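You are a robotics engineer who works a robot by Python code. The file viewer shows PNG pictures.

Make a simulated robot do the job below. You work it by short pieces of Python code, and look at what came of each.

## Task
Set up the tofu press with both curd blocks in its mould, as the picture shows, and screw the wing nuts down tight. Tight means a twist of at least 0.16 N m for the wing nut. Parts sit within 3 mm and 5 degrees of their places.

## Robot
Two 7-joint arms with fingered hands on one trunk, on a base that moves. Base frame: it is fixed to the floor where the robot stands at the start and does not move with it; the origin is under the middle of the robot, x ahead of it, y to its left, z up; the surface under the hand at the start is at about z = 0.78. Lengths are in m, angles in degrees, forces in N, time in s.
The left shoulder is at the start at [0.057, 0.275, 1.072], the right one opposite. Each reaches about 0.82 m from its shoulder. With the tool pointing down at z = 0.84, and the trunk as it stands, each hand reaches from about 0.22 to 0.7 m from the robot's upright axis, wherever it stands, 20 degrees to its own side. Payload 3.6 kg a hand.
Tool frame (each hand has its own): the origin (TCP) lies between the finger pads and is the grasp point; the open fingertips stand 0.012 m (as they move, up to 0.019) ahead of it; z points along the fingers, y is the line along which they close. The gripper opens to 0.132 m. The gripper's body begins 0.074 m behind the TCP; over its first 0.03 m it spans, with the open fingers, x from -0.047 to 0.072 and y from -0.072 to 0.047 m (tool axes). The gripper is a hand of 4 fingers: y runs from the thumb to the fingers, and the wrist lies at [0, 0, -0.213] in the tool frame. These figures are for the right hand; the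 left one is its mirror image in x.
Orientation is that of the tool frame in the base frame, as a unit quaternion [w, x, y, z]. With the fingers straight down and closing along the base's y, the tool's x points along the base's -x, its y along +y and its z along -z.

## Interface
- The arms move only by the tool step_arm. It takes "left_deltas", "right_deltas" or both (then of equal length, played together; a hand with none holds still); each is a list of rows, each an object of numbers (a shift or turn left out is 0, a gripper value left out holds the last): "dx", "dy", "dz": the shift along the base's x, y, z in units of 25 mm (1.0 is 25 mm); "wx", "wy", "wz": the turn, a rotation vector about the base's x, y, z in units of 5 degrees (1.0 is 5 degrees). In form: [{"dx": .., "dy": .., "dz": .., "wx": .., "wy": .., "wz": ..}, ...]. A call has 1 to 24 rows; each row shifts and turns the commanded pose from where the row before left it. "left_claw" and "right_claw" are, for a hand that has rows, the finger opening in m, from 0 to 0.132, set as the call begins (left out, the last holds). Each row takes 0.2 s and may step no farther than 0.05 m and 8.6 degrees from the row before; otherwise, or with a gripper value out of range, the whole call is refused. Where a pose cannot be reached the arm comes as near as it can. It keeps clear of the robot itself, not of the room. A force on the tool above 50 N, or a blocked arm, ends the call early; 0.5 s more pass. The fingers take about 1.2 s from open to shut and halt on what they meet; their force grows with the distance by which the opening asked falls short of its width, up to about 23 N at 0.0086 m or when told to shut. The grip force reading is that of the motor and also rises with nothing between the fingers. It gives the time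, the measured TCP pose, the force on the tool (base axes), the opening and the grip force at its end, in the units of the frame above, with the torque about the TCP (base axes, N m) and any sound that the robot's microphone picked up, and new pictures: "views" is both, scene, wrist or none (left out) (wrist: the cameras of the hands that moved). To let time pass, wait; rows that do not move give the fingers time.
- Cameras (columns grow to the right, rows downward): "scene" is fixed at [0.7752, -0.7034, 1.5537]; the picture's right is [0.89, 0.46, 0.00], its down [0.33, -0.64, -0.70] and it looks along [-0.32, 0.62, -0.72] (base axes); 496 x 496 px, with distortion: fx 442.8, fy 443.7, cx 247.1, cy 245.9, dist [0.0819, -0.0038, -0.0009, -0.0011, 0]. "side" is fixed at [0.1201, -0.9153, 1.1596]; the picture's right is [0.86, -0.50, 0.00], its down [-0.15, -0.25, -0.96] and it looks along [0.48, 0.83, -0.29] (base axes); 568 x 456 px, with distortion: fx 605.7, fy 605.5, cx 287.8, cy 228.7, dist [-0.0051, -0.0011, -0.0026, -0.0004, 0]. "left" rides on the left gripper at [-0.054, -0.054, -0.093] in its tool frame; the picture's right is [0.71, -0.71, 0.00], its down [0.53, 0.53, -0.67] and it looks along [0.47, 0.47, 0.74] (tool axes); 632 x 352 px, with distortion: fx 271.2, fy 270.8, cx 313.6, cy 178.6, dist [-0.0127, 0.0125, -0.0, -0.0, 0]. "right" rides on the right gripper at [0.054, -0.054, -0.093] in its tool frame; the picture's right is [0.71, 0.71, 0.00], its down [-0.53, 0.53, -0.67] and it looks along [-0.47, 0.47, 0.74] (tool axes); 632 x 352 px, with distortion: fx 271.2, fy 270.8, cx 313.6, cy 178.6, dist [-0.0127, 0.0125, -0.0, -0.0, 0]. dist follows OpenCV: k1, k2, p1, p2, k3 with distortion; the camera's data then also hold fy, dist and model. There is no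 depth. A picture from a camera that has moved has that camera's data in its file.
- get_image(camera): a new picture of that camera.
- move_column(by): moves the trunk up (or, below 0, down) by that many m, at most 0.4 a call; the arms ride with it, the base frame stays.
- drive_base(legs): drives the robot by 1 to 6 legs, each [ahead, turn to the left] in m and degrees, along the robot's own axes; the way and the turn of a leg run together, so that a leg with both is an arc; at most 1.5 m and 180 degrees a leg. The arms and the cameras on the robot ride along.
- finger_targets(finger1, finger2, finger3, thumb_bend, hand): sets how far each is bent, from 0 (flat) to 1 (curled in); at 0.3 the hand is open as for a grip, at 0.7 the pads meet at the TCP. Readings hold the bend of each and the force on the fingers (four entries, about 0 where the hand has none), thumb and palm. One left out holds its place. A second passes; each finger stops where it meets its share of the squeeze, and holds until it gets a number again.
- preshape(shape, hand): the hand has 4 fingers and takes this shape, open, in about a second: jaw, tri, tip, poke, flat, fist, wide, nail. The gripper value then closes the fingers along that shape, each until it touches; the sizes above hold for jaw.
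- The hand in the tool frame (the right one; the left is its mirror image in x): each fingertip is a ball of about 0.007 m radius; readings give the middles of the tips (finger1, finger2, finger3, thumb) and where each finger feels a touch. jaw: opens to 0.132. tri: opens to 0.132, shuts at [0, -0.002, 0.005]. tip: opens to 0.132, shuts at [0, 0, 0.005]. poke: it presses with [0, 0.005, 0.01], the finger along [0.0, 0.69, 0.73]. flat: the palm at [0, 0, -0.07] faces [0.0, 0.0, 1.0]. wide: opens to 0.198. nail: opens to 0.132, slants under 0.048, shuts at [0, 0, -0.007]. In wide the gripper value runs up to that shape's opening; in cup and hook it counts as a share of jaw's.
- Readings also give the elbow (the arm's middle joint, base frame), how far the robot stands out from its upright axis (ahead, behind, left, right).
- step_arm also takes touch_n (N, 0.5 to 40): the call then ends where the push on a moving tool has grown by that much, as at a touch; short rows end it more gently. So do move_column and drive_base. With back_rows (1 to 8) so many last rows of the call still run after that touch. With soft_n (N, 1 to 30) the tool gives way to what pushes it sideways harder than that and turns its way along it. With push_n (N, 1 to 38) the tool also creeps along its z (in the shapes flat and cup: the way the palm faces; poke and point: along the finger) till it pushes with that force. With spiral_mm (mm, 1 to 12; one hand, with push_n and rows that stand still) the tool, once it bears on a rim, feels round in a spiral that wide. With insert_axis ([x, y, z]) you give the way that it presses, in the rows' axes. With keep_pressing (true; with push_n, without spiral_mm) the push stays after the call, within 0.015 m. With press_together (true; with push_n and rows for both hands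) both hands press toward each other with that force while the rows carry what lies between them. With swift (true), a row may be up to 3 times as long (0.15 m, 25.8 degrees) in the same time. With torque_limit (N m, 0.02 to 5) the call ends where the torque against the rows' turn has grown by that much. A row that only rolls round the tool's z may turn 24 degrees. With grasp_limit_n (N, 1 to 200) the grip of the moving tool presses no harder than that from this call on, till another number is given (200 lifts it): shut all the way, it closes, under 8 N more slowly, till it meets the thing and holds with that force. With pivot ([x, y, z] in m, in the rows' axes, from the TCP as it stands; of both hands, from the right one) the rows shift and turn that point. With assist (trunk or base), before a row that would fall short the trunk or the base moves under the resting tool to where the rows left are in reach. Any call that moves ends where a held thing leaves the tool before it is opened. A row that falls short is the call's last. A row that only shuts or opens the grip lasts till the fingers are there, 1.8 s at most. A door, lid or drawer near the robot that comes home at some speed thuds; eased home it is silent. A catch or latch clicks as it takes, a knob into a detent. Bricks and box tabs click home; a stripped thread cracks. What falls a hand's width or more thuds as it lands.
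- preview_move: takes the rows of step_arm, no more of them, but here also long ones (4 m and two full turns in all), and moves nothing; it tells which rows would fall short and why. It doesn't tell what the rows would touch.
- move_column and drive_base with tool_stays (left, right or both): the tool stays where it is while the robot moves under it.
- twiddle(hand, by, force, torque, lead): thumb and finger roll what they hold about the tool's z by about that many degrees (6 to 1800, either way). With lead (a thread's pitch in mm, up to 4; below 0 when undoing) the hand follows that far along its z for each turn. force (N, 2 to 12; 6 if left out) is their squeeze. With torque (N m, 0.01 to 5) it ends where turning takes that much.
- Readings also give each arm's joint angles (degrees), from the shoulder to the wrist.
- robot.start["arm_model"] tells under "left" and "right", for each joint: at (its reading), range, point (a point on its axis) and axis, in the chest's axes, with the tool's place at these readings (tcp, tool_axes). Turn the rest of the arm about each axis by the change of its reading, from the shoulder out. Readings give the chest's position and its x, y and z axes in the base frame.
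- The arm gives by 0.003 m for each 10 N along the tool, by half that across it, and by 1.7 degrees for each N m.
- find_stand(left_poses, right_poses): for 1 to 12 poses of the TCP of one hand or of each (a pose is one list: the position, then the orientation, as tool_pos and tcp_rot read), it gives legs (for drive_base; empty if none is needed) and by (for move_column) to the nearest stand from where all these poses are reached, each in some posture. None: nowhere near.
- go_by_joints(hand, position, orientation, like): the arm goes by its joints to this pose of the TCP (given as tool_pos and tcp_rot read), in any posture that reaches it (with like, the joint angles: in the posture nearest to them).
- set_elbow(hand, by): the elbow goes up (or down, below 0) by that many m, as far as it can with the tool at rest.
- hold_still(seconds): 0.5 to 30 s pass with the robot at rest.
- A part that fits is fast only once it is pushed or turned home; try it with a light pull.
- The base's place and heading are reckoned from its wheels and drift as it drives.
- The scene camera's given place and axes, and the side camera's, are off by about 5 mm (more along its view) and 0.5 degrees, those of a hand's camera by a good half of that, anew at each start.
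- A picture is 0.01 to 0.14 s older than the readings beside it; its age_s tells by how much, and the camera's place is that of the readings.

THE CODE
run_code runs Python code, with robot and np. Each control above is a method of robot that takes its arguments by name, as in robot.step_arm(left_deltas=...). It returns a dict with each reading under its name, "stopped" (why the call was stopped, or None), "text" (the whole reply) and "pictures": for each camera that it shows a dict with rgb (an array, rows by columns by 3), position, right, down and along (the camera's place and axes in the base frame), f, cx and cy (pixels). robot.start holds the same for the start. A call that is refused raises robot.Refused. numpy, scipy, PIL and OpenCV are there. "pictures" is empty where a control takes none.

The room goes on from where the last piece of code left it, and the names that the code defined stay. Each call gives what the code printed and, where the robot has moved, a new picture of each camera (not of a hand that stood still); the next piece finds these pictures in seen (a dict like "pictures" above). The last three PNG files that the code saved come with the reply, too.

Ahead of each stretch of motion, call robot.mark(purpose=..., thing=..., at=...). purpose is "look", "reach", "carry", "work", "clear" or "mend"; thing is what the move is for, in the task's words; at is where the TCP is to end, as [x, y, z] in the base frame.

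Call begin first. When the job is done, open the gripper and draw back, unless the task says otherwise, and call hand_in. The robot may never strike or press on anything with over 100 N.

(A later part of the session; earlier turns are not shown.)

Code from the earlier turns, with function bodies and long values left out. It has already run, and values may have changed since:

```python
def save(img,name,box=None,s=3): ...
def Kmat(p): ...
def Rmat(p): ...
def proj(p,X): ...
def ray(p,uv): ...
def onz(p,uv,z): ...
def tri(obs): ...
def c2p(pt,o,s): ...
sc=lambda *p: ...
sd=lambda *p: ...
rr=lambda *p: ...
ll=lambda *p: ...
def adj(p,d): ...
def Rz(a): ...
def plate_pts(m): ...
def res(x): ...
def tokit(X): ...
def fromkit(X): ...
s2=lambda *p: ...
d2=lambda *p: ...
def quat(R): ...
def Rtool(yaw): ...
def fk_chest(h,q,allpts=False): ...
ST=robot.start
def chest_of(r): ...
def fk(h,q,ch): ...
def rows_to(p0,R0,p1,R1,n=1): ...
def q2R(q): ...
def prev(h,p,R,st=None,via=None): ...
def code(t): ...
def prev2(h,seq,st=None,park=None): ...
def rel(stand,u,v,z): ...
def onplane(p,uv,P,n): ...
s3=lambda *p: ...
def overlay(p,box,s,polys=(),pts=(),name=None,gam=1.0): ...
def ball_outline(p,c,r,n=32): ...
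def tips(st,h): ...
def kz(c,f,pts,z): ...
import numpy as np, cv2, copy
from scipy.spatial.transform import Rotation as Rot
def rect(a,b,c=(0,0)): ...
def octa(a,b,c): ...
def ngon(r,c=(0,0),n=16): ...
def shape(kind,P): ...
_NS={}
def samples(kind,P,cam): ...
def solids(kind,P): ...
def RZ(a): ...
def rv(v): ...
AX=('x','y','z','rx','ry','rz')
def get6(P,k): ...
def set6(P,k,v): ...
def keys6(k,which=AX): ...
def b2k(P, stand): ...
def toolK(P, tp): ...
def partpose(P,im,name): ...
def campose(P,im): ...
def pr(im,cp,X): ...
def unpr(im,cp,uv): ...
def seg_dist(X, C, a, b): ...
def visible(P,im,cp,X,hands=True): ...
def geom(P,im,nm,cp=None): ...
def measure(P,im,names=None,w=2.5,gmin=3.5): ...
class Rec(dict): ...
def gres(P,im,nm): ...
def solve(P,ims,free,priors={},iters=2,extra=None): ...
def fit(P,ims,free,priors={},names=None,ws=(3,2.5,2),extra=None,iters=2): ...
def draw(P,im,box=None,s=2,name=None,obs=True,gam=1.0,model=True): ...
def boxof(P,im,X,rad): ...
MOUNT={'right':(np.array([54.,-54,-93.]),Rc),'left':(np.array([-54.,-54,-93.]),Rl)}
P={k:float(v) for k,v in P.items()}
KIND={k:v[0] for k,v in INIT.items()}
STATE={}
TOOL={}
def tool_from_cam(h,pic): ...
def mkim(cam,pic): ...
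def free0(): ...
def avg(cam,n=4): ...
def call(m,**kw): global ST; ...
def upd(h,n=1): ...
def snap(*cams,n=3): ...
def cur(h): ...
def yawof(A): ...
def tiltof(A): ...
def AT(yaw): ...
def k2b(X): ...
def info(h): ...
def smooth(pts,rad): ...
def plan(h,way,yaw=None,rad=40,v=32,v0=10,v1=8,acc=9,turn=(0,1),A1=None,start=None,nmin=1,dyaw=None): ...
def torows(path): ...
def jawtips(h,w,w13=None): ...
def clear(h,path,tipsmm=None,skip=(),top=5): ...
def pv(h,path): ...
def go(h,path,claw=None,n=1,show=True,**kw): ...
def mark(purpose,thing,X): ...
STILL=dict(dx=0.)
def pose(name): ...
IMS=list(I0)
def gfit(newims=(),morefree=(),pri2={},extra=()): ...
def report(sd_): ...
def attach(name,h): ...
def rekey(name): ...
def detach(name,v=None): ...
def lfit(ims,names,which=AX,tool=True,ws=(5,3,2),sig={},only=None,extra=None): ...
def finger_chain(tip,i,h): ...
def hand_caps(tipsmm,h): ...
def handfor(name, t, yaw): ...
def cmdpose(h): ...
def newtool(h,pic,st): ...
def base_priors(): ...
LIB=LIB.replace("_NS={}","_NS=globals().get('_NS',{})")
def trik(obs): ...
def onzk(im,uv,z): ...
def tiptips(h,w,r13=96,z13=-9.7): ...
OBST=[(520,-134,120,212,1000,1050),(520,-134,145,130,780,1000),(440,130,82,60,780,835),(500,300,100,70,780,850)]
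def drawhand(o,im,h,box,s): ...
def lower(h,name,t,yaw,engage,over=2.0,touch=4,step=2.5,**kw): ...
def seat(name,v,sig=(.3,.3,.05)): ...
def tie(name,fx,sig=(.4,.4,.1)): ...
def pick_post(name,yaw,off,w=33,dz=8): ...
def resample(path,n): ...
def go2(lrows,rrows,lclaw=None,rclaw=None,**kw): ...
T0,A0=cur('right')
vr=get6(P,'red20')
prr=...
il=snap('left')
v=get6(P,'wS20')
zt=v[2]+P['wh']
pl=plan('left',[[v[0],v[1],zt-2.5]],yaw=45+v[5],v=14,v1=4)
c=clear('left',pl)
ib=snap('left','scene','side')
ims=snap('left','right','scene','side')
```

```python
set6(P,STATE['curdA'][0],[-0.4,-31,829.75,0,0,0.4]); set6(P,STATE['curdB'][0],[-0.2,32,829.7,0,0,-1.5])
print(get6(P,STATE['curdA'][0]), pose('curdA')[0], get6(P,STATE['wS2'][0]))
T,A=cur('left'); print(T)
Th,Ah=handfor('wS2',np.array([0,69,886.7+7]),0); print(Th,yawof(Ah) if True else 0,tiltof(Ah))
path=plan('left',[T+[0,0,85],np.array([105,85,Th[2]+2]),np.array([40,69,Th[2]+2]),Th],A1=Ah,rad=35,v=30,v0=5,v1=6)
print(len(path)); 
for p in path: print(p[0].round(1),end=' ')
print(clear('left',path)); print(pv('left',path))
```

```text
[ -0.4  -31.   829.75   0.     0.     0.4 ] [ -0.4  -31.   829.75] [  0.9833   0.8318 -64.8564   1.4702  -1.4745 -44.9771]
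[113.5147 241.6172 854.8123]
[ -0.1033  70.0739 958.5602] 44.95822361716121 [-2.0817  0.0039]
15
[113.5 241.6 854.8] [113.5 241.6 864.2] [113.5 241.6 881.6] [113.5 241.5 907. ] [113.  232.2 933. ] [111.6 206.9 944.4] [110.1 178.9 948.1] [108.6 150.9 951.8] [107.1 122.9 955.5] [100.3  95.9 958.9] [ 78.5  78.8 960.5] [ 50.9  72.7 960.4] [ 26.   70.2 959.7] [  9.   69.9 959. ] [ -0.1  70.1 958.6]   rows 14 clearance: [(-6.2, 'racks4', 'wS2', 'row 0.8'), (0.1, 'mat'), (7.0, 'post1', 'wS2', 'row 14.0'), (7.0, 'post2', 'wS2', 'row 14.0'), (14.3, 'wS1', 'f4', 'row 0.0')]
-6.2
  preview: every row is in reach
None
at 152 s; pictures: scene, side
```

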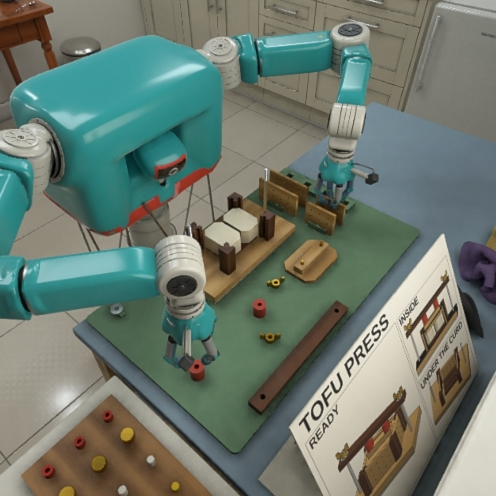

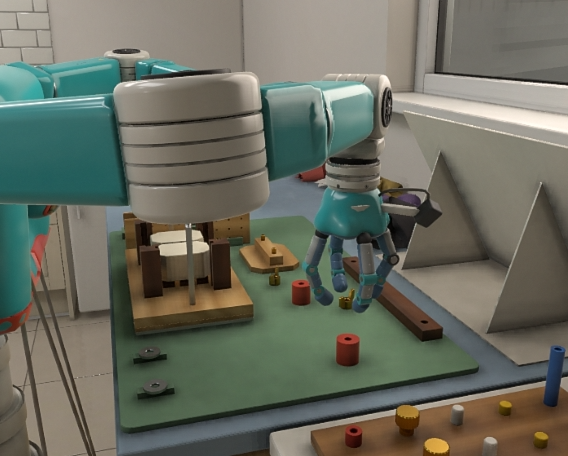

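```python
mark('carry','short wall',np.array([0,69,882]))
Th=np.array([0,69.5,960.]); 
path=plan('left',[T+[0,0,90],np.array([105,85,Th[2]+3]),np.array([40,69.5,Th[2]+2]),Th],A1=AT(45),rad=35,v=30,v0=4,v1=6)
print(clear('left',path,skip=('racks',)))
r=go('left',[STILL]+torows(path),claw=0,grasp_limit_n=16)
rekey('wS2'); ims=snap('left','scene','side')
lfit(ims,['wS2'],ws=(8,5,3,2))
draw(P,ims[0],None,2,'a.png'); draw(P,ims[1],boxof(P,ims[1],np.array([0,69,900.]),110),5,'b.png'); draw(P,ims[2],boxof(P,ims[2],np.array([0,69,900.]),110),5,'c.png')
```

```text
rows 14 clearance: [(0.1, 'mat'), (8.3, 'post1', 'wS2', 'row 14.0'), (8.3, 'post2', 'wS2', 'row 14.0'), (14.3, 'wS1', 'f4', 'row 0.0'), (23.1, 'plate8', 'f2', 'row 12.5')]
0.1
left t=155.7 stop: None | K [  0.2  69.5 958.6] yaw 44.71 tilt [-0.03 -0.51] read-cam [0.1 0.4 0.4] | F [ 1.4  0.2 -0.5] M [-0.02 -0.   -0.04] w 0.0125 grip 16.3 [15.4, 15.7, 14.5, 0.0, 16.6, 0.0]
   tips [[-10.5, -0.9, 4.1], [0.4, 10.1, 4.3], [12.4, 0.6, 3.3], [0.2, -11.5, 5.6]] q [104.7, 43.4, -69.6, 120.4, -71.9, 89.3, 54.4]
    {'left_touch': [[-0.0076, -0.0034, 0.0059], [0.0017, 0.008, 0.0062], [0.0102, 0.0032, 0.0054], [-0.0023, -0.0085, 0.0047]], "left joints allow a turn about the tool's z of": [230.0, -180.0]}
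wS2 par [  0.06   1.08 -64.25   0.98  -0.9  -45.41] sd [0.12 0.14 0.22 0.12 0.12 0.08] | K [  0.17  70.2  894.3 ] tilt [ 1.37 -0.49] yaw -0.67 nobs [171, 24, 0]
 tool corr [array([ 0.06, -0.19, -0.07,  0.06, -0.03,  0.03])] med 0.30 1394
at 156 s; pictures: scene, left, side, a.png, b.png, c.png
```

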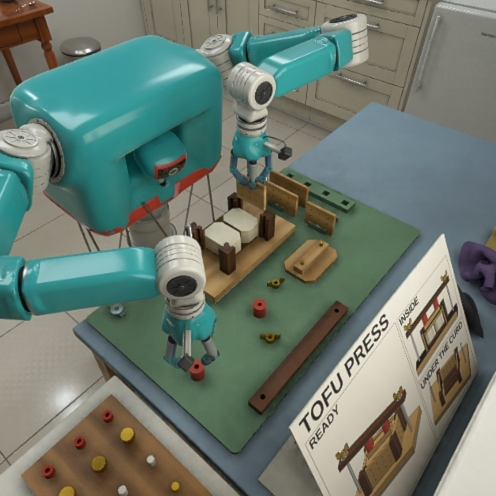

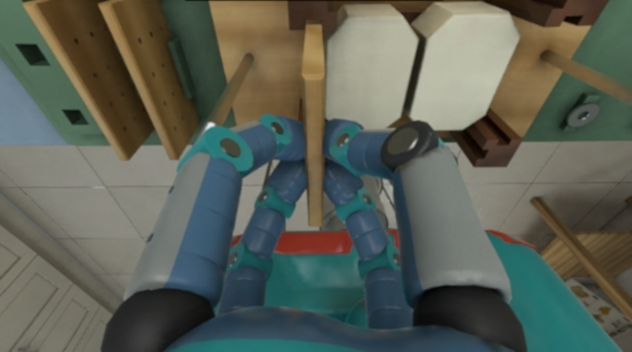

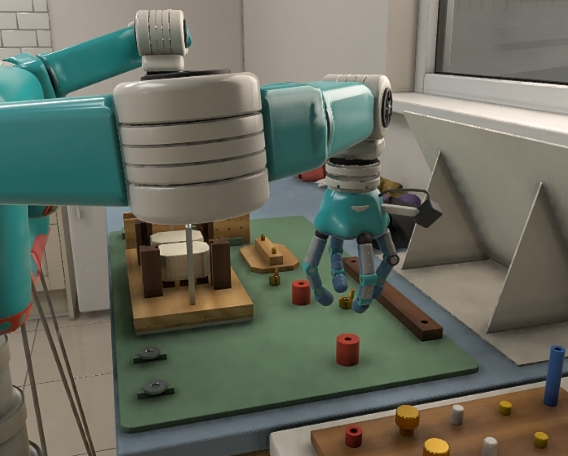

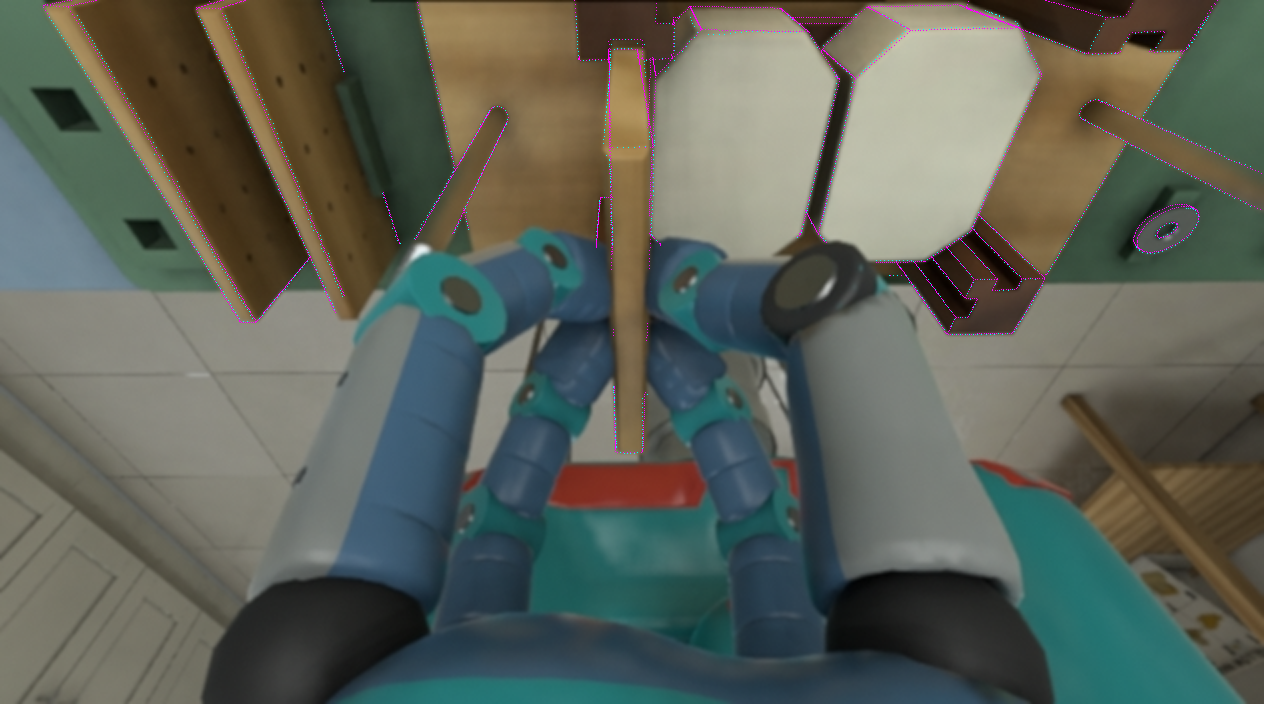

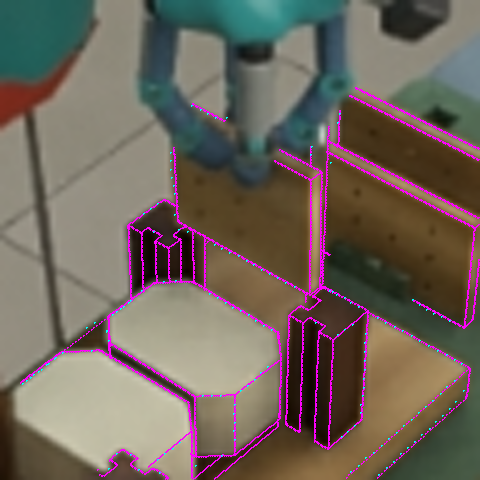

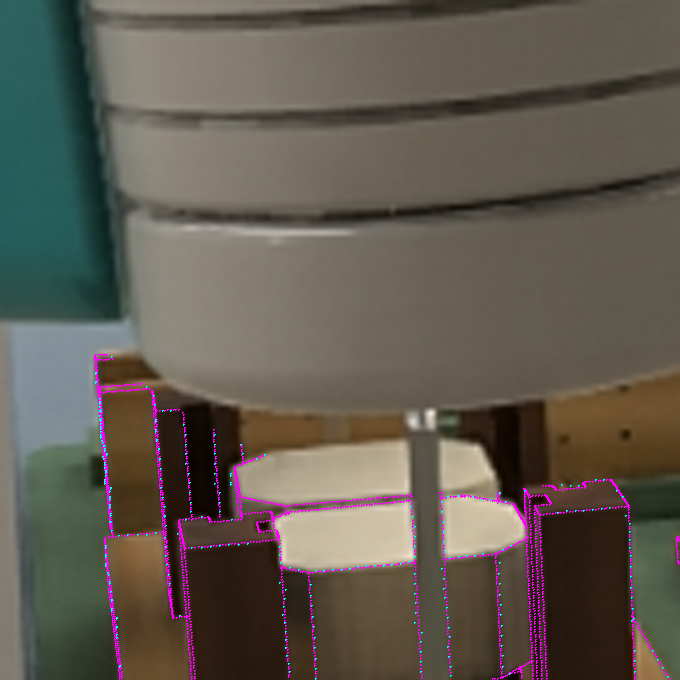

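```python
draw(P,ims[0],(265,0,365,90),10,'a.png',gam=0.6); draw(P,ims[0],(265,0,365,90),10,'b.png',gam=0.6,model=False,obs=False)
```

```text
at 156 s; pictures: a.png, b.png
```

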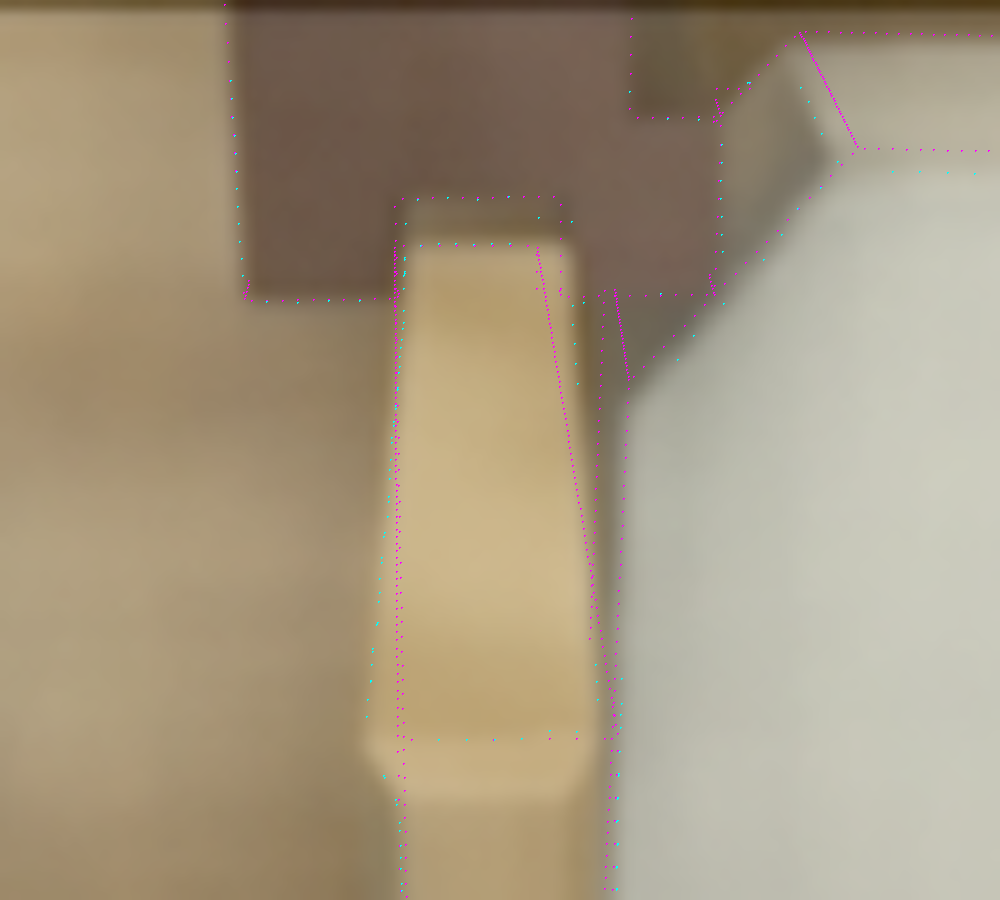

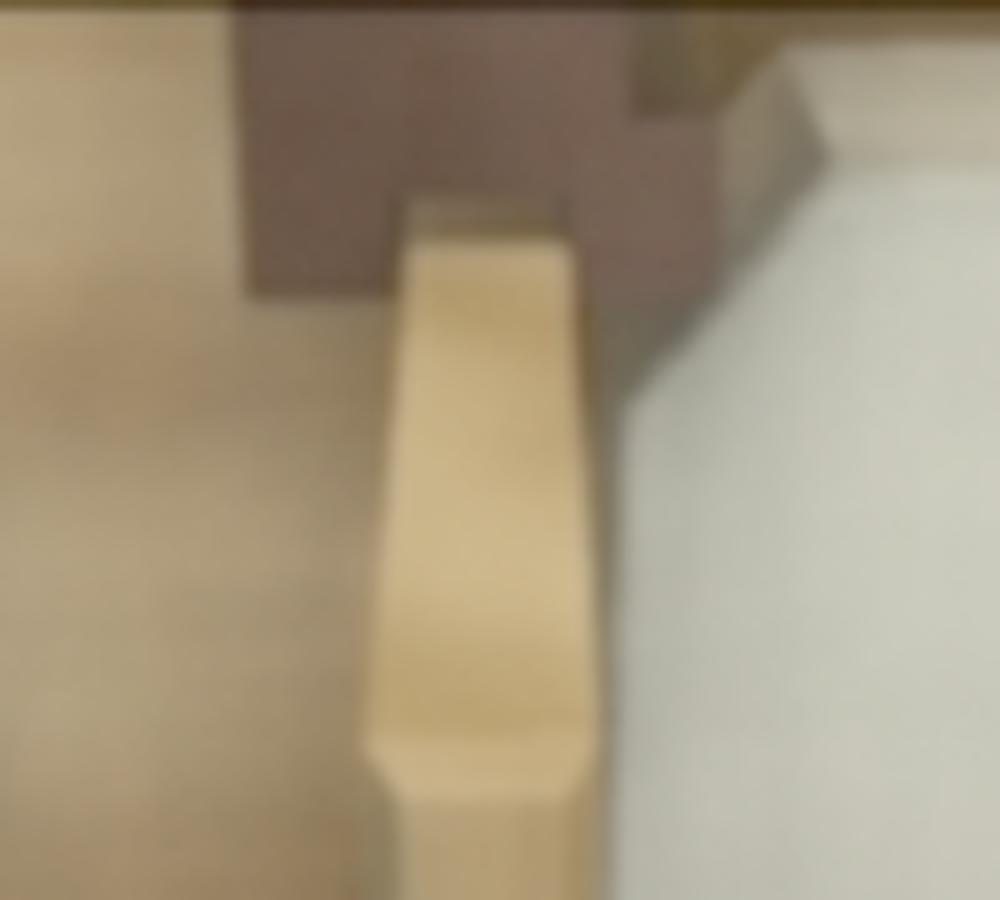

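```python
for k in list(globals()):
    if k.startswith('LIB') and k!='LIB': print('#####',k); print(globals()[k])
draw(P,ims[0],(275,10,355,240),5,'b.png',gam=1,model=False,obs=False)
```

```text
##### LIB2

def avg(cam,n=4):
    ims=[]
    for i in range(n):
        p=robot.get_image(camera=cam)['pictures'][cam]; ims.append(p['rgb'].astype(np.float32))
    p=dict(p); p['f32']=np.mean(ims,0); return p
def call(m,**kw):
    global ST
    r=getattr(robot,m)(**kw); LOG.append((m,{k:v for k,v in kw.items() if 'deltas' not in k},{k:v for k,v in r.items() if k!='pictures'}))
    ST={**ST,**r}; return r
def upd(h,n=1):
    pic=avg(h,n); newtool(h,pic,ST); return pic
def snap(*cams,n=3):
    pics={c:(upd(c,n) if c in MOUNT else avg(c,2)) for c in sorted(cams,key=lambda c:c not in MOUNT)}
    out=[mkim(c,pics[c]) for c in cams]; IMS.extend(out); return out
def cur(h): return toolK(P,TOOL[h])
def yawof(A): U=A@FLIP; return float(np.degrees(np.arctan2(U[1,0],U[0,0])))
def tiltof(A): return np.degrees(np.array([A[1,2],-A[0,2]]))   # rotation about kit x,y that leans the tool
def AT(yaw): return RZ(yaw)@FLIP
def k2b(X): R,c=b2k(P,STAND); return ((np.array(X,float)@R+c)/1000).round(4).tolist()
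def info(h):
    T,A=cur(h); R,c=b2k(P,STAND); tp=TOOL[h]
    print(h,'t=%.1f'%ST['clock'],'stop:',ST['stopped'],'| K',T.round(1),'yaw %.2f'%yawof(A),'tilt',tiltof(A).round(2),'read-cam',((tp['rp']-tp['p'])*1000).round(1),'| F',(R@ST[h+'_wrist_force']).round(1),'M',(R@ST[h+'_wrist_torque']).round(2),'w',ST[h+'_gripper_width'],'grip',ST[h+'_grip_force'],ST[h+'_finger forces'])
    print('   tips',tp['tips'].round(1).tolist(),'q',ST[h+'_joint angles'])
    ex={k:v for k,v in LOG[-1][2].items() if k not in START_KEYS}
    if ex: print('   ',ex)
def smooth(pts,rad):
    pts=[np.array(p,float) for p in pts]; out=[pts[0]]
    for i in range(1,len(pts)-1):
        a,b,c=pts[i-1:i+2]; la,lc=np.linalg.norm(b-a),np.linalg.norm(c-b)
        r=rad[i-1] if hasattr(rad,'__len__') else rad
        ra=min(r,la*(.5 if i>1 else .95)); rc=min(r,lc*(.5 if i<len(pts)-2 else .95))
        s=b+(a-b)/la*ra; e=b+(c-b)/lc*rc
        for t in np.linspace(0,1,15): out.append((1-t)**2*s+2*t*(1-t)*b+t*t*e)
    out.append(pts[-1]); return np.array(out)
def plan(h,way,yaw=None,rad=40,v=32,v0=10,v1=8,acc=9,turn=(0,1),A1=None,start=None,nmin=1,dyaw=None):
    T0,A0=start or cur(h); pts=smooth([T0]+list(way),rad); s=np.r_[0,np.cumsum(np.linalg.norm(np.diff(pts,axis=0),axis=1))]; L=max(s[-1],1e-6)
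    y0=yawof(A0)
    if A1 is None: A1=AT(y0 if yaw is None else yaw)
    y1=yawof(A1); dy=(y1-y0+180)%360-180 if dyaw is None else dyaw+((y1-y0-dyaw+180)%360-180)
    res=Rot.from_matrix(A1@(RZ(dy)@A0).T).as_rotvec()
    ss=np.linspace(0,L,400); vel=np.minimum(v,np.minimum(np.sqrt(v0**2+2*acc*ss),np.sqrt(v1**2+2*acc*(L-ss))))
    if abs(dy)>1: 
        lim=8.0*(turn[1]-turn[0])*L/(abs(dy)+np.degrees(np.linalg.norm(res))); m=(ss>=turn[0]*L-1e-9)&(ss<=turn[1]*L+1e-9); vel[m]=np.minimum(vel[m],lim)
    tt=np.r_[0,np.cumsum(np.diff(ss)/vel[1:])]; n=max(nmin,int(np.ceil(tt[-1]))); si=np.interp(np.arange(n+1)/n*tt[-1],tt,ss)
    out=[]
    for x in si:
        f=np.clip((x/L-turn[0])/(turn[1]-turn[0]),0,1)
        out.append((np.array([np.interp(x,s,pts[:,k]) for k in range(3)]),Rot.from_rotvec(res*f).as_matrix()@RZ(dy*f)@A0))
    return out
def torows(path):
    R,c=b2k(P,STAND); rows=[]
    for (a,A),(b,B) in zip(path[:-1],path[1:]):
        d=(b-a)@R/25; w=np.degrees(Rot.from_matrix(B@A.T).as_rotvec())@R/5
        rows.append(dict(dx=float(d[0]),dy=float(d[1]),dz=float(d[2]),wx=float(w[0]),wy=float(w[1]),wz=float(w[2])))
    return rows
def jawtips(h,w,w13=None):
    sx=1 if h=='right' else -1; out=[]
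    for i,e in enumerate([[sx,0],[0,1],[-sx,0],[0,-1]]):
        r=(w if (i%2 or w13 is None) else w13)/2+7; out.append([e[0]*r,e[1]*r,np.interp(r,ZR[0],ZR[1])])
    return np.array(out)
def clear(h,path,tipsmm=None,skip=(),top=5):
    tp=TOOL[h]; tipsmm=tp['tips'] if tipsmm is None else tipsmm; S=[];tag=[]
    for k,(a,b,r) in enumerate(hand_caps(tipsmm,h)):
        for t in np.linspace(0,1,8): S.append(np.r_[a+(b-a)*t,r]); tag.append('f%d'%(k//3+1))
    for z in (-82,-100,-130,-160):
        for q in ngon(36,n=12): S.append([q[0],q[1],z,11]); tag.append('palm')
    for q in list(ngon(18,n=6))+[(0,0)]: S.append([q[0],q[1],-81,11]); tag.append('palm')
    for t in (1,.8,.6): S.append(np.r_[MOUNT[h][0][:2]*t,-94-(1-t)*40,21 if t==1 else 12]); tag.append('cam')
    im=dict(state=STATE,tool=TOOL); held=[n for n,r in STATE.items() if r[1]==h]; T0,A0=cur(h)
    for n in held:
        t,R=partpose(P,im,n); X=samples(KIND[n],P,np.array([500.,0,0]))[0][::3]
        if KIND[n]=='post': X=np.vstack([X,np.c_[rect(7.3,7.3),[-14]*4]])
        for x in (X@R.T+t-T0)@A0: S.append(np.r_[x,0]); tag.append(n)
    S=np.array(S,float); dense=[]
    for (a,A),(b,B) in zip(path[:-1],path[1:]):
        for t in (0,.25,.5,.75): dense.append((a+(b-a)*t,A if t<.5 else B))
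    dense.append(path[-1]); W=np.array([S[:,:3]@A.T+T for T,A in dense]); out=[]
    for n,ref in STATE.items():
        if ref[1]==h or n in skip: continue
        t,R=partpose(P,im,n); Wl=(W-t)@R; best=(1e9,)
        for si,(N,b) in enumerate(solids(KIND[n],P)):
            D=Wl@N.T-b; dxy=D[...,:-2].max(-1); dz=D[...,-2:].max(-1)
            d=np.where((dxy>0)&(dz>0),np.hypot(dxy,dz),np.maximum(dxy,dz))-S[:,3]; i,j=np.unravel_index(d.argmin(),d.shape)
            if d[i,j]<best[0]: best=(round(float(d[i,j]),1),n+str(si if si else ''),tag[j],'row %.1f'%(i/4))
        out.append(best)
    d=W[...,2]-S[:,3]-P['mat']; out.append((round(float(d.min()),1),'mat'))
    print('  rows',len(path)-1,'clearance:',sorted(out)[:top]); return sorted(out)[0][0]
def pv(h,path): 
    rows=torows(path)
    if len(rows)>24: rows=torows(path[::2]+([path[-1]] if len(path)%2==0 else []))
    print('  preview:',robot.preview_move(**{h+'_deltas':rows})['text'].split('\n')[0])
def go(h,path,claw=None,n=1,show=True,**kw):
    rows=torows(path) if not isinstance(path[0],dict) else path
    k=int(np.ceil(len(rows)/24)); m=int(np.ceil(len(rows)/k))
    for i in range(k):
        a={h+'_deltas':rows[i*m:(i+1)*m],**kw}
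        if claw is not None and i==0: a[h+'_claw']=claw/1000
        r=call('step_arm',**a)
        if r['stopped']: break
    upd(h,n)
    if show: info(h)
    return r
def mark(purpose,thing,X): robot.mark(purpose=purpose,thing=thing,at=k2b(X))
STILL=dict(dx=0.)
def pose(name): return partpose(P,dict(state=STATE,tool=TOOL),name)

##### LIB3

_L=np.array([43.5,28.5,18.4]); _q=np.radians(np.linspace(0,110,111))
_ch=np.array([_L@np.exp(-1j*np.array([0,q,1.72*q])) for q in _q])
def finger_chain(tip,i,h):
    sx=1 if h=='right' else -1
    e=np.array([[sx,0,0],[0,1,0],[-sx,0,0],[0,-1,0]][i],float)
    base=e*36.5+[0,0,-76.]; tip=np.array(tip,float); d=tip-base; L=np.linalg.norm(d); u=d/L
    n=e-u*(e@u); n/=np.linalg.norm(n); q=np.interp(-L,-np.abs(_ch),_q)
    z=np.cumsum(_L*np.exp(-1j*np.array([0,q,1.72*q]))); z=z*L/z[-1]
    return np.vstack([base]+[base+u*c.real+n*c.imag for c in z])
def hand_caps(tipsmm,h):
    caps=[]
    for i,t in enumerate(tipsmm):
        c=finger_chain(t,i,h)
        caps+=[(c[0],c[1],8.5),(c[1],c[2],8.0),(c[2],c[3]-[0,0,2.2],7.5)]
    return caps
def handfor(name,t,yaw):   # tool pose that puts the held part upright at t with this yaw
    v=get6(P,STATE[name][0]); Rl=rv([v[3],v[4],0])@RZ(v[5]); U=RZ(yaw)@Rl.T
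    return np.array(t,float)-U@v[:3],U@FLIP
at 156 s; pictures: b.png
```

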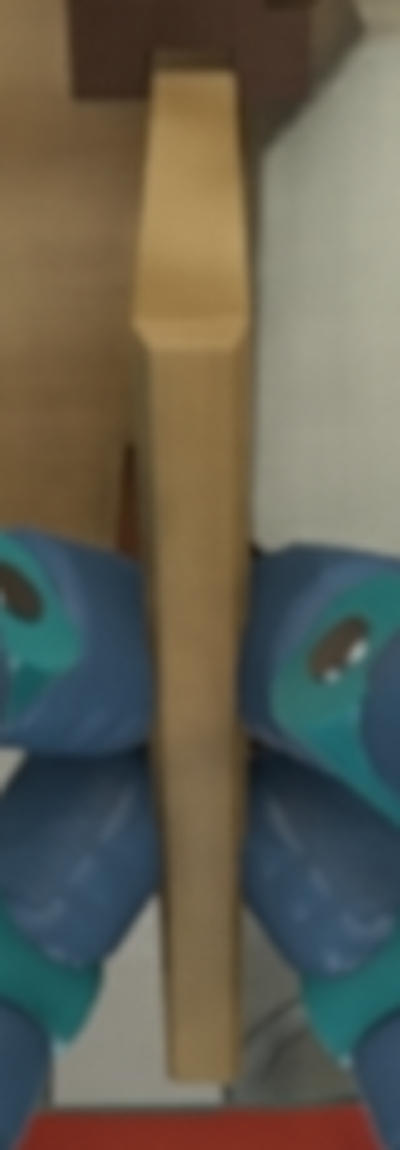

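```python
LIB4=r'''
_shape0=globals().get('_shape0',shape)
def shape(kind,P):
    if kind in ('wallL','wallS'):
        a=P['wl'] if kind=='wallL' else P['ws']; b=P['wt']; h=P['wh']; cz=P['wcz']; big=rect(a,b); sm=rect(a-P['wcx'],b-P['wcy'])
        return [('p',big,P['wbz'],h-cz,None),('f',big,h-cz,sm,h)]
    return _shape0(kind,P)
'''
exec(LIB4)
src=LIB[LIB.index('def samples('):LIB.index('def RZ(')]
src=src.replace("        elif s[0]=='l': loop","""        elif s[0]=='f':
            loop(s[3],s[4])
            for v,w in zip(s[1],s[3]): seg(np.r_[v,s[2]],np.r_[w,s[4]])
        elif s[0]=='l': loop""")
src=src.replace("        else: continue\n","""        elif s[0]=='f':
            p0,z0,p1,z1=s[1:]; Ns=[];bs=[]
            for i in range(len(p0)):
                a=np.r_[p0[i],z0]; b=np.r_[p0[(i+1)%len(p0)],z0]; c=np.r_[p1[i],z1]; n=np.cross(b-a,c-a); n/=np.linalg.norm(n); Ns.append(n); bs.append(n@a)
            out.append((np.vstack(Ns+[[0,0,1],[0,0,-1]]),np.r_[bs,z1,-z0+1.0])); continue
        else: continue
""")
exec(src); LIB4+=src
for k in list(_NS):
    if k[0] in ('wallL','wallS'): del _NS[k]
P.update(wcz=1.8,wcx=1.0,wcy=1.0,wbz=1.5,wt=3.9)
k=STATE['wS2'][0]; v=get6(P,k); v[3]=v[4]=0; v[0]=v[1]=0; set6(P,k,v)
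cand=[(i,im['cam'],toolK(P,im['tool']['left'])[0].round(0).tolist(),im['state']['wS2']) for i,im in enumerate(IMS) if im['cam']=='left']
print(cand[-14:])
lfit(ims,['wS2'],ws=(3,2,1.5))
draw(P,ims[0],(275,10,355,240),5,'b.png')
```

```text
[(67, 'left', [49.0, 70.0, 877.0], ('wS20', None)), (70, 'left', [120.0, 313.0, 905.0], ('wS20', None)), (73, 'left', [120.0, 312.0, 864.0], ('wS20', None)), (74, 'left', [48.0, -71.0, 901.0], ('wS20', None)), (77, 'left', [50.0, -70.0, 877.0], ('wS20', None)), (80, 'left', [58.0, 312.0, 903.0], ('wS20', None)), (83, 'left', [59.0, 312.0, 865.0], ('wS20', None)), (84, 'left', [-49.0, -69.0, 904.0], ('wS20', None)), (87, 'left', [-50.0, -69.0, 878.0], ('wS20', None)), (91, 'left', [114.0, 243.0, 899.0], ('wS20', None)), (126, 'left', [113.0, 243.0, 899.0], ('wS20', None)), (127, 'left', [114.0, 242.0, 855.0], ('wS2_h40', 'left')), (130, 'left', [114.0, 242.0, 855.0], ('wS2_h40', 'left')), (134, 'left', [0.0, 69.0, 959.0], ('wS2_h41', 'left'))]
wS2 par [ -1.13  -0.81 -63.27   0.02   0.92 -44.28] sd [0.16 0.2  0.31 0.14 0.15 0.2 ] | K [  0.64  67.93 894.88] tilt [-0.69  0.15] yaw 0.43 nobs [73, 24, 0]
 tool corr [array([ 0.08, -0.18, -0.48, -0.02, -0.01,  0.  ])] med 0.25 1205
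at 156 s; pictures: b.png
```

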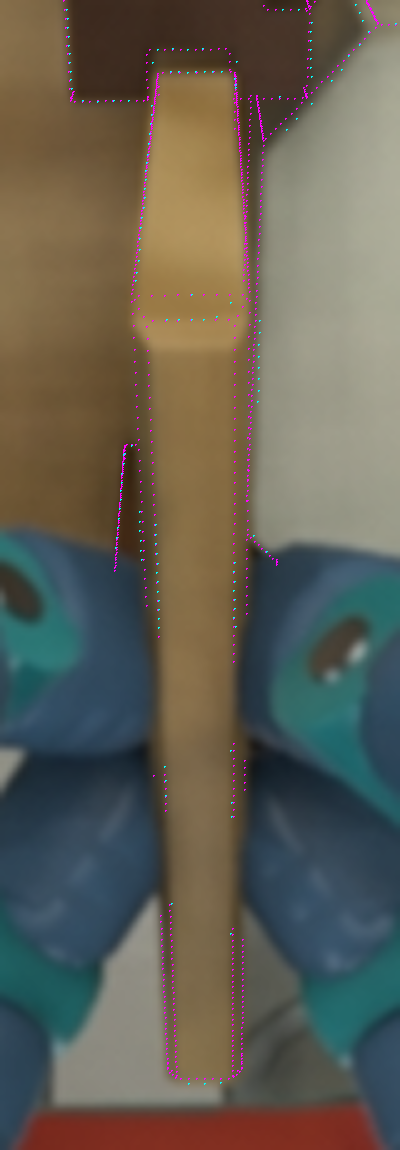

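```python
P.update(wh=68.6,wcz=2.2,wcx=1.2,wcy=1.2)
use=[IMS[i] for i in (70,73,80,83,91,126,130,134)]+[ims[1]]
for i,im in enumerate(IMS):
    if im['cam']=='left' and i<67: 
        T_=toolK(P,im['tool']['left'])[0]
        if T_[1]>150: use.append(im); print(i,T_.round(0))
fr=['wh','wt','wcz','wcx','wcy','ws','wl']; pri={}
for n in ['wS1','wS2','wL1','wL2']:
    fr+=keys6(n+'0',('x','y','rx','rz'))
fr+=keys6('wS2_h40')+keys6('wS2_h41')
for im in use:
    if im['cam'] in MOUNT:
        tk=im['tool'][im['cam']]['key']; fr+=keys6(tk)
        for a in AX: pri[tk+'.'+a]=(0,.4 if len(a)==1 else .05)
import time; t0=time.time()
sd_,med,n=fit(P,use,fr,pri,ws=(2.5,2,1.5,1.5))
print(time.time()-t0,med,n,{k:(round(P[k],2),round(sd_[k],2)) for k in fr[:7]})
for n in ['wS10','wS20','wL10','wL20','wS2_h40','wS2_h41']: print(n,get6(P,n).round(2))
t,R=pose('wS2'); print(t,np.degrees([-R[1,2],R[0,2]]),np.degrees(np.arctan2(R[1,0],R[0,0])))
draw(P,ims[0],(275,10,355,240),5,'a.png'); draw(P,IMS[126],(200,0,500,260),4,'b.png'); draw(P,IMS[130],(270,0,480,260),4,'c.png')
```

```text
4 [-61. 309. 917.]
7 [-62. 309. 857.]
8 [-62. 309. 856.]
39 [200. 262. 852.]
42 [200. 261. 802.]
48 [288. 262. 851.]
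51 [287. 262. 802.]
60 [ -2. 312. 912.]
63 [ -3. 312. 864.]
103.67870998382568 0.18428444713544037 12363 {'wh': (np.float64(67.05), np.float64(0.05)), 'wt': (np.float64(4.01), np.float64(0.01)), 'wcz': (np.float64(1.21), np.float64(0.05)), 'wcx': (np.float64(0.92), np.float64(0.06)), 'wcy': (np.float64(1.02), np.float64(0.03)), 'ws': (np.float64(40.4), np.float64(0.04)), 'wl': (np.float64(60.28), np.float64(0.05))}
wS10 [113.85 196.84 789.47   0.12   0.    -0.06]
wS20 [113.78 241.91 789.37   0.09   0.    -0.05]
wL10 [-15.99 196.89 789.41   0.08   0.     0.05]
wL20 [-16.19 241.76 789.4   -0.19   0.    -0.14]
wS2_h40 [  1.27   0.59 -64.34   0.78  -1.31 -45.55]
wS2_h41 [ -1.02  -0.95 -63.36  -0.96  -0.17 -44.14]
[  0.8307  67.9373 895.184 ] [-0.5122 -1.3036] 0.6012669969257057
at 156 s; pictures: a.png, b.png, c.png
```

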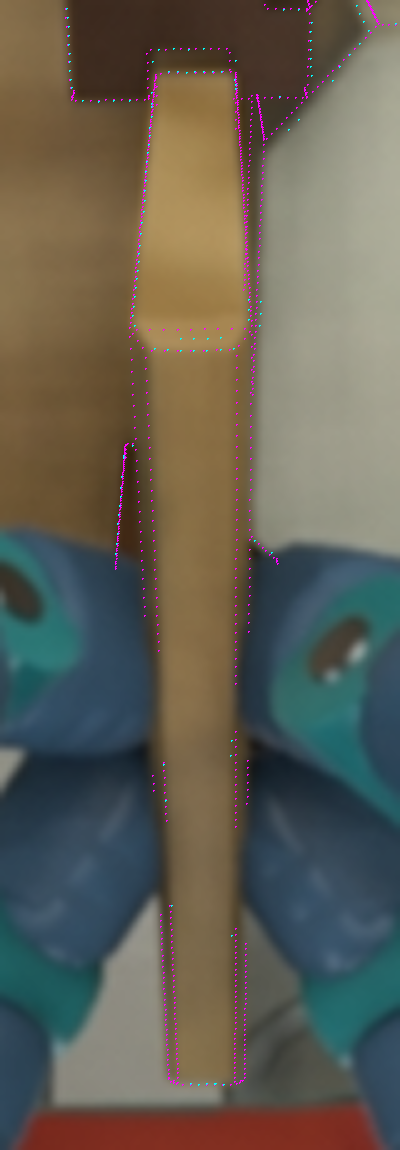

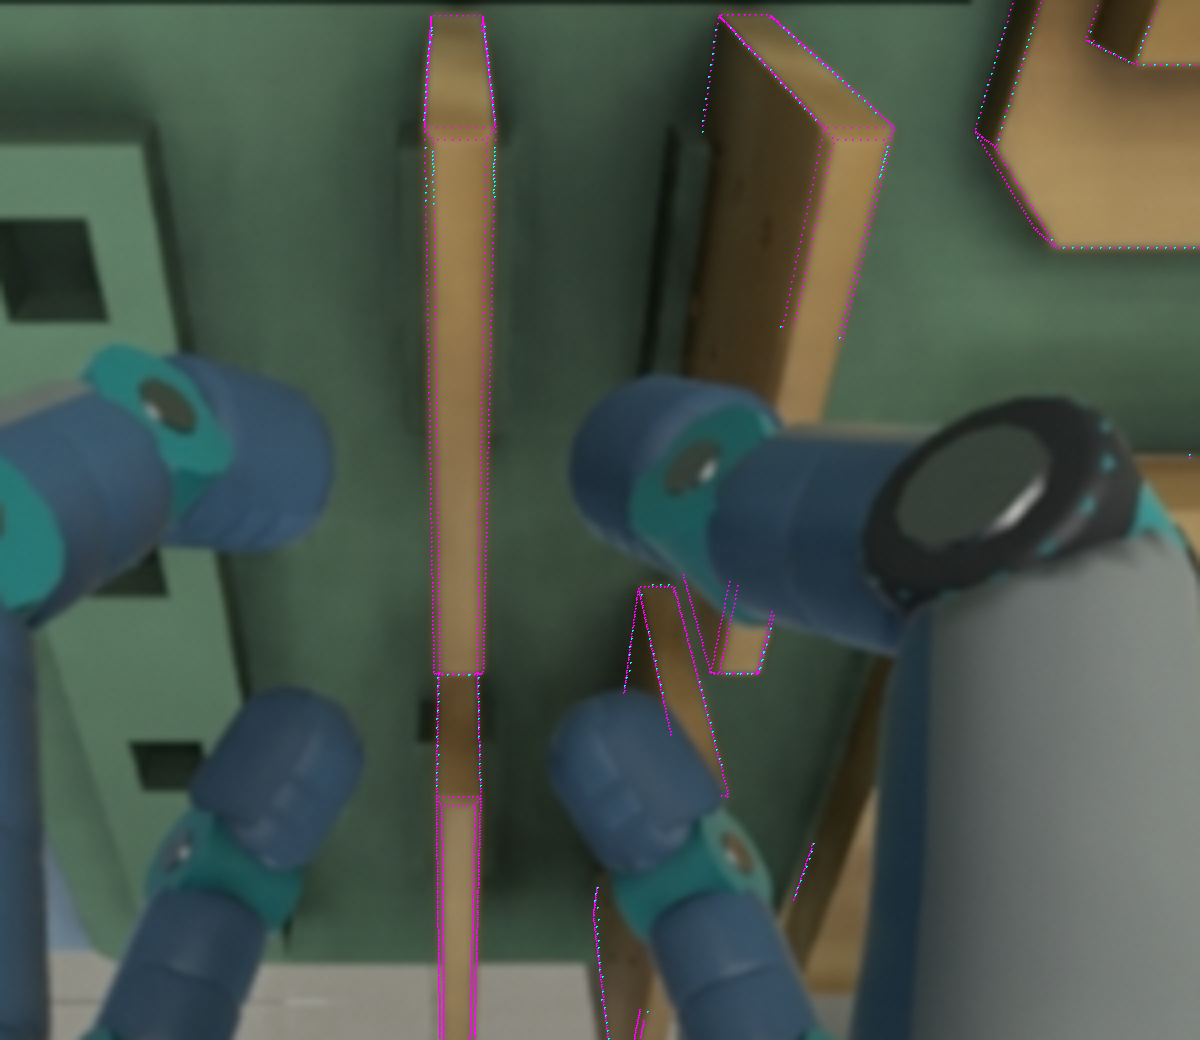

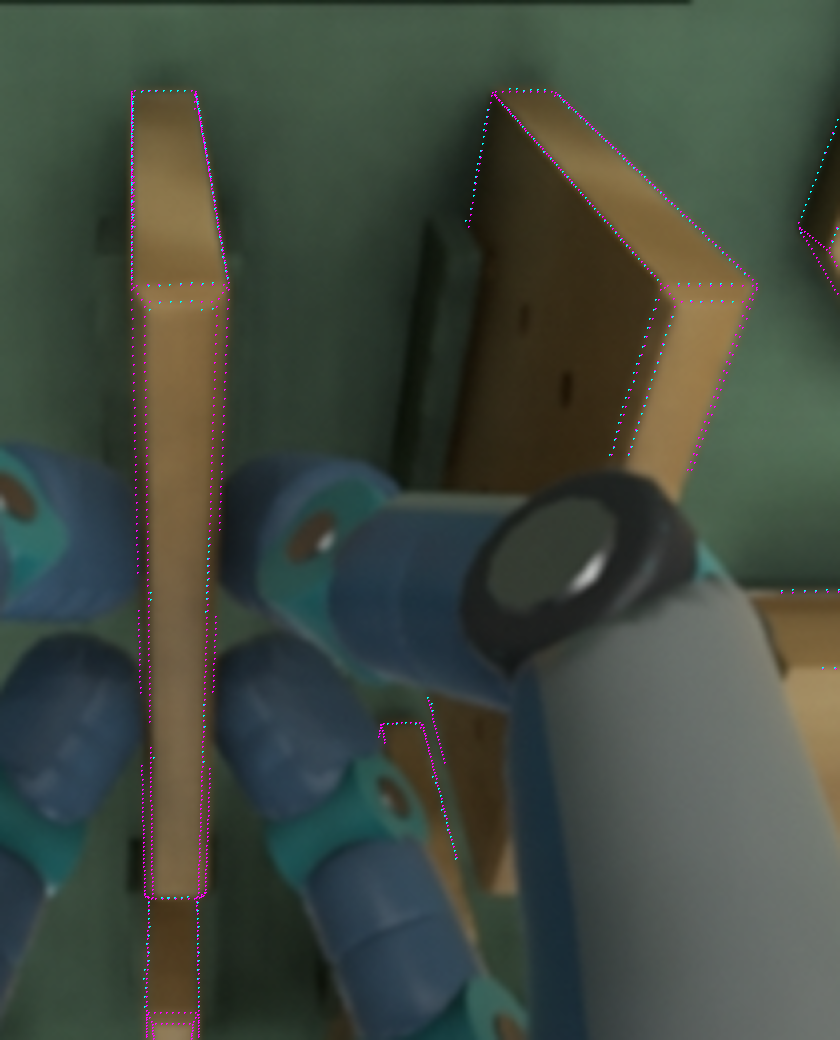

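```python
P.update(wcz=1.2,wcx=1.2,wcy=1.1,wbz=1.2)
im=ims[0]; g=im['f32'][:,309:318].mean(1)
d=np.linalg.norm(g[2:]-g[:-2],axis=1)
for a,b in ((20,30),(68,84),(220,231)): print([(i+1,round(float(d[i]),1)) for i in range(a,b)])
def wpts(im,name):
    t,R=partpose(P,im,name); a=P['ws'] if KIND[name]=='wallS' else P['wl']; h=P['wh']
    X=np.array([[a,0,P['wbz']],[a,0,h-P['wcz']],[a-P['wcx'],0,h],[-a+P['wcx'],0,h]])
    return pr(im,campose(P,im),X@R.T+t)
print(wpts(im,'wS2').round(2))
im=IMS[130]; g=im['f32'][:,311:319].mean(1); d=np.linalg.norm(g[2:]-g[:-2],axis=1)
for a,b in ((18,28),(66,82),(219,229)): print([(i+1,round(float(d[i]),1)) for i in range(a,b)])
print(wpts(im,'wS2').round(2))
```

```text
[(21, 4.0), (22, 13.1), (23, 54.4), (24, 75.8), (25, 46.8), (26, 11.9), (27, 6.7), (28, 6.1), (29, 2.7), (30, 2.5)]
[(69, 4.2), (70, 3.2), (71, 0.4), (72, 7.7), (73, 18.6), (74, 17.0), (75, 4.9), (76, 2.4), (77, 6.1), (78, 5.9), (79, 24.4), (80, 26.1), (81, 13.1), (82, 4.8), (83, 3.2), (84, 2.2)]
[(221, 0.9), (222, 0.4), (223, 2.6), (224, 9.0), (225, 26.5), (226, 42.5), (227, 32.8), (228, 10.0), (229, 39.4), (230, 83.9), (231, 80.7)]
[[313.6   23.82]
 [312.61  75.32]
 [312.66  80.39]
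 [315.78 226.06]]
[(19, 5.0), (20, 7.4), (21, 16.8), (22, 28.9), (23, 22.0), (24, 8.6), (25, 4.4), (26, 2.5), (27, 3.1), (28, 4.1)]
[(67, 4.6), (68, 1.1), (69, 9.3), (70, 19.3), (71, 17.1), (72, 6.3), (73, 2.6), (74, 8.6), (75, 10.8), (76, 2.5), (77, 13.9), (78, 11.0), (79, 6.6), (80, 5.3), (81, 2.8), (82, 0.4)]
[(220, 2.0), (221, 2.1), (222, 12.7), (223, 44.5), (224, 56.3), (225, 30.4), (226, 7.4), (227, 3.0), (228, 1.0), (229, 2.8)]
[[310.29  22.01]
 [314.52  70.71]
 [314.6   75.75]
 [313.28 223.79]]
at 156 s; pictures: none, as the robot has not moved
```

```python
P.update(wcz=1.5,wcx=1.45,wcy=1.2,wbz=1.4)
def wrow(im,name,rows,sg=0.3):
    def f(P_):
        t,R=partpose(P_,im,name); a=P_['ws'] if KIND[name]=='wallS' else P_['wl']; h=P_['wh']
        X=np.array([[a,0,P_['wbz']],[a,0,h-P_['wcz']],[a-P_['wcx'],0,h],[-a+P_['wcx'],0,h]])
        r=(pr(im,campose(P_,im),X@R.T+t)[:,1]-np.array(rows,float))/sg
        return r[np.isfinite(r)]
    return f
lfit([IMS[130],IMS[132]],['wS2'],ws=(2,1.5),extra=[wrow(IMS[130],'wS2',[22.2,70.4,77.3,223.8])]); print(wpts(IMS[130],'wS2').round(2))
lfit(ims,['wS2'],ws=(2,1.5),extra=[wrow(ims[0],'wS2',[23.95,73.45,79.55,226.2])]); print(wpts(ims[0],'wS2').round(2))
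draw(P,ims[0],(275,10,355,240),5,'a.png');draw(P,ims[1],boxof(P,ims[1],np.array([0,69,910.]),70),10,'b.png',gam=.7)
```

```text
wS2 par [  1.17   0.46 -64.05   0.75  -1.31 -45.34] sd [0.12 0.13 0.15 0.08 0.09 0.15] | K [114.17 242.69 790.45] tilt [ 1.48 -0.01] yaw -0.17 nobs [162, 11]
 tool corr [array([ 0.59, -0.11, -0.32,  0.06, -0.01, -0.03])] med 0.16 899
[[310.32  22.2 ]
 [314.43  70.71]
 [314.56  76.86]
 [313.82 223.92]]
wS2 par [ -0.96  -0.84 -63.    -0.57   0.13 -44.35] sd [0.13 0.16 0.16 0.11 0.1  0.16] | K [  0.76  68.04 895.43] tilt [-0.47 -0.82] yaw 0.39 nobs [97, 28, 0]
 tool corr [array([ 0.07, -0.25, -0.2 ,  0.06,  0.  ,  0.03])] med 0.17 1315
[[313.66  23.97]
 [312.93  73.38]
 [312.97  79.56]
 [315.42 226.2 ]]
at 156 s; pictures: a.png, b.png
```

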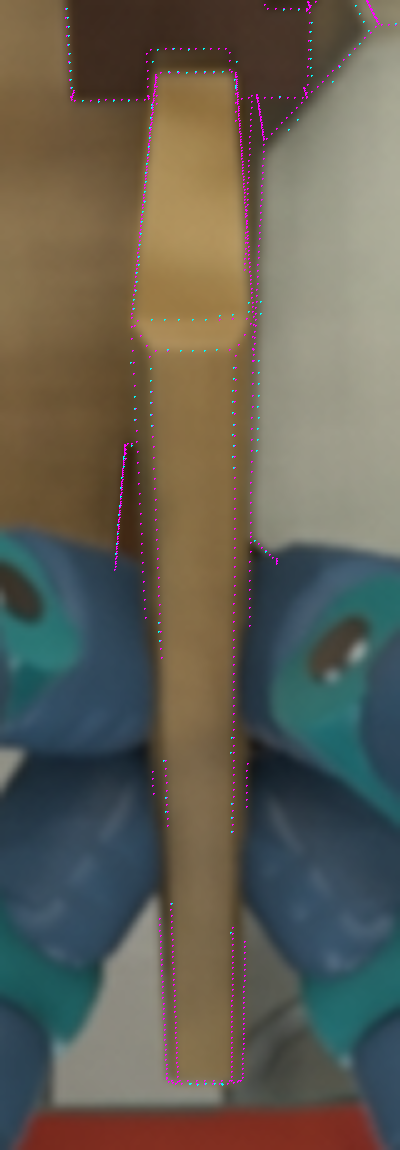

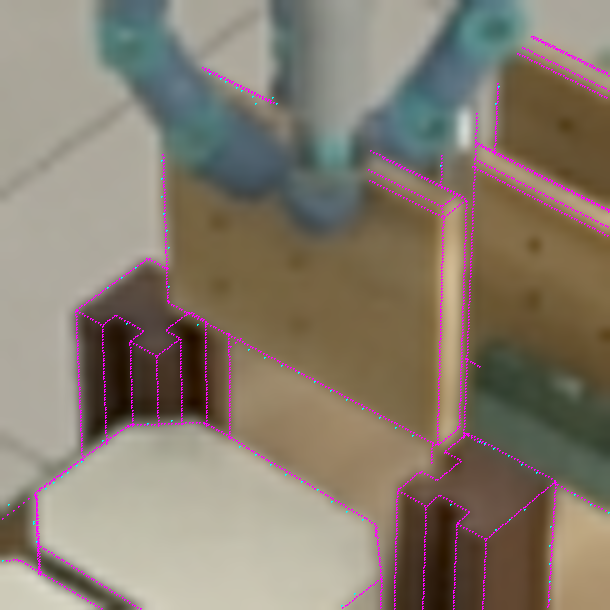

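```python
def lower2(h,name,t,yaw,engage,over=0,touch=4,slow=8,fast=5.,pre=2.5,dry=False,**kw):
    T0,A0=cur(h); T2,A2=handfor(name,np.array(t,float)+[0,0,engage+pre],yaw); D=engage+pre+over
    m=max(2,int(np.ceil(np.linalg.norm(T2-T0)/5))); w=Rot.from_matrix(A2@A0.T).as_rotvec()
    path=[(T0+np.r_[(T2-T0)[:2]*min(1,k/max(m-1,1)),(T2-T0)[2]*k/m],Rot.from_rotvec(w*min(1,k/max(m-1,1))).as_matrix()@A0) for k in range(m+1)]
    s=min(slow,D); ds=list(np.linspace(0,s,int(np.ceil(s/2.5))+1)[1:])
    if D-s>3: ds+=list(np.linspace(s,D-2.5,int(np.ceil((D-2.5-s)/fast))+1)[1:])
    if D>s: ds+=[D]
    path+=[(T2-[0,0,d],A2) for d in ds]
    if dry: return path
    return go(h,path,touch_n=touch,**kw)
p=lower2('left','wS2',[0,68.95,817.05],0,69.66,over=-1.0,dry=True); clear('left',p,skip=('post1','post2'),top=6); print(p[-1][0],tiltof(p[-1][1]),yawof(p[-1][1]))
r=lower2('left','wS2',[0,68.95,817.05],0,69.66,over=-1.0,touch=4)
print(pose('wS2')[0])
```

```text
rows 20 clearance: [(1.7, 'curdB', 'f4', 'row 20.0'), (2.4, 'plate', 'wS2', 'row 20.0'), (11.8, 'slB', 'wS2', 'row 17.8'), (12.0, 'slA', 'wS2', 'row 18.2'), (12.1, 'slC', 'wS2', 'row 17.8'), (30.0, 'mat')]
[  0.4375  69.6768 881.0593] [0.4983 0.3078] 44.34677299894934
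left t=160.2 stop: None | K [  1.   69.3 880.6] yaw 44.77 tilt [0.36 0.62] read-cam [ 0.3 -0.5  1.1] | F [0.1 0.4 2.1] M [-0.01 -0.01 -0.01] w 0.0125 grip 16.0 [16.1, 17.7, 15.7, 0.0, 18.2, 0.0]
   tips [[-10.5, -0.9, 4.1], [0.4, 10.1, 4.3], [12.4, 0.6, 3.3], [0.0, -11.3, 4.1]] q [97.2, 40.4, -76.3, 122.2, -82.3, 84.4, 56.0]
    {'left_touch': [[-0.0089, -0.0024, 0.0057], [0.0029, 0.0089, 0.0066], [0.0102, 0.0028, 0.0056], [-0.0027, -0.0091, 0.0053]], "left joints allow a turn about the tool's z of": [220.0, -120.0]}
[  0.2157  68.4456 817.5559]
at 160 s; pictures: scene, left, side
```

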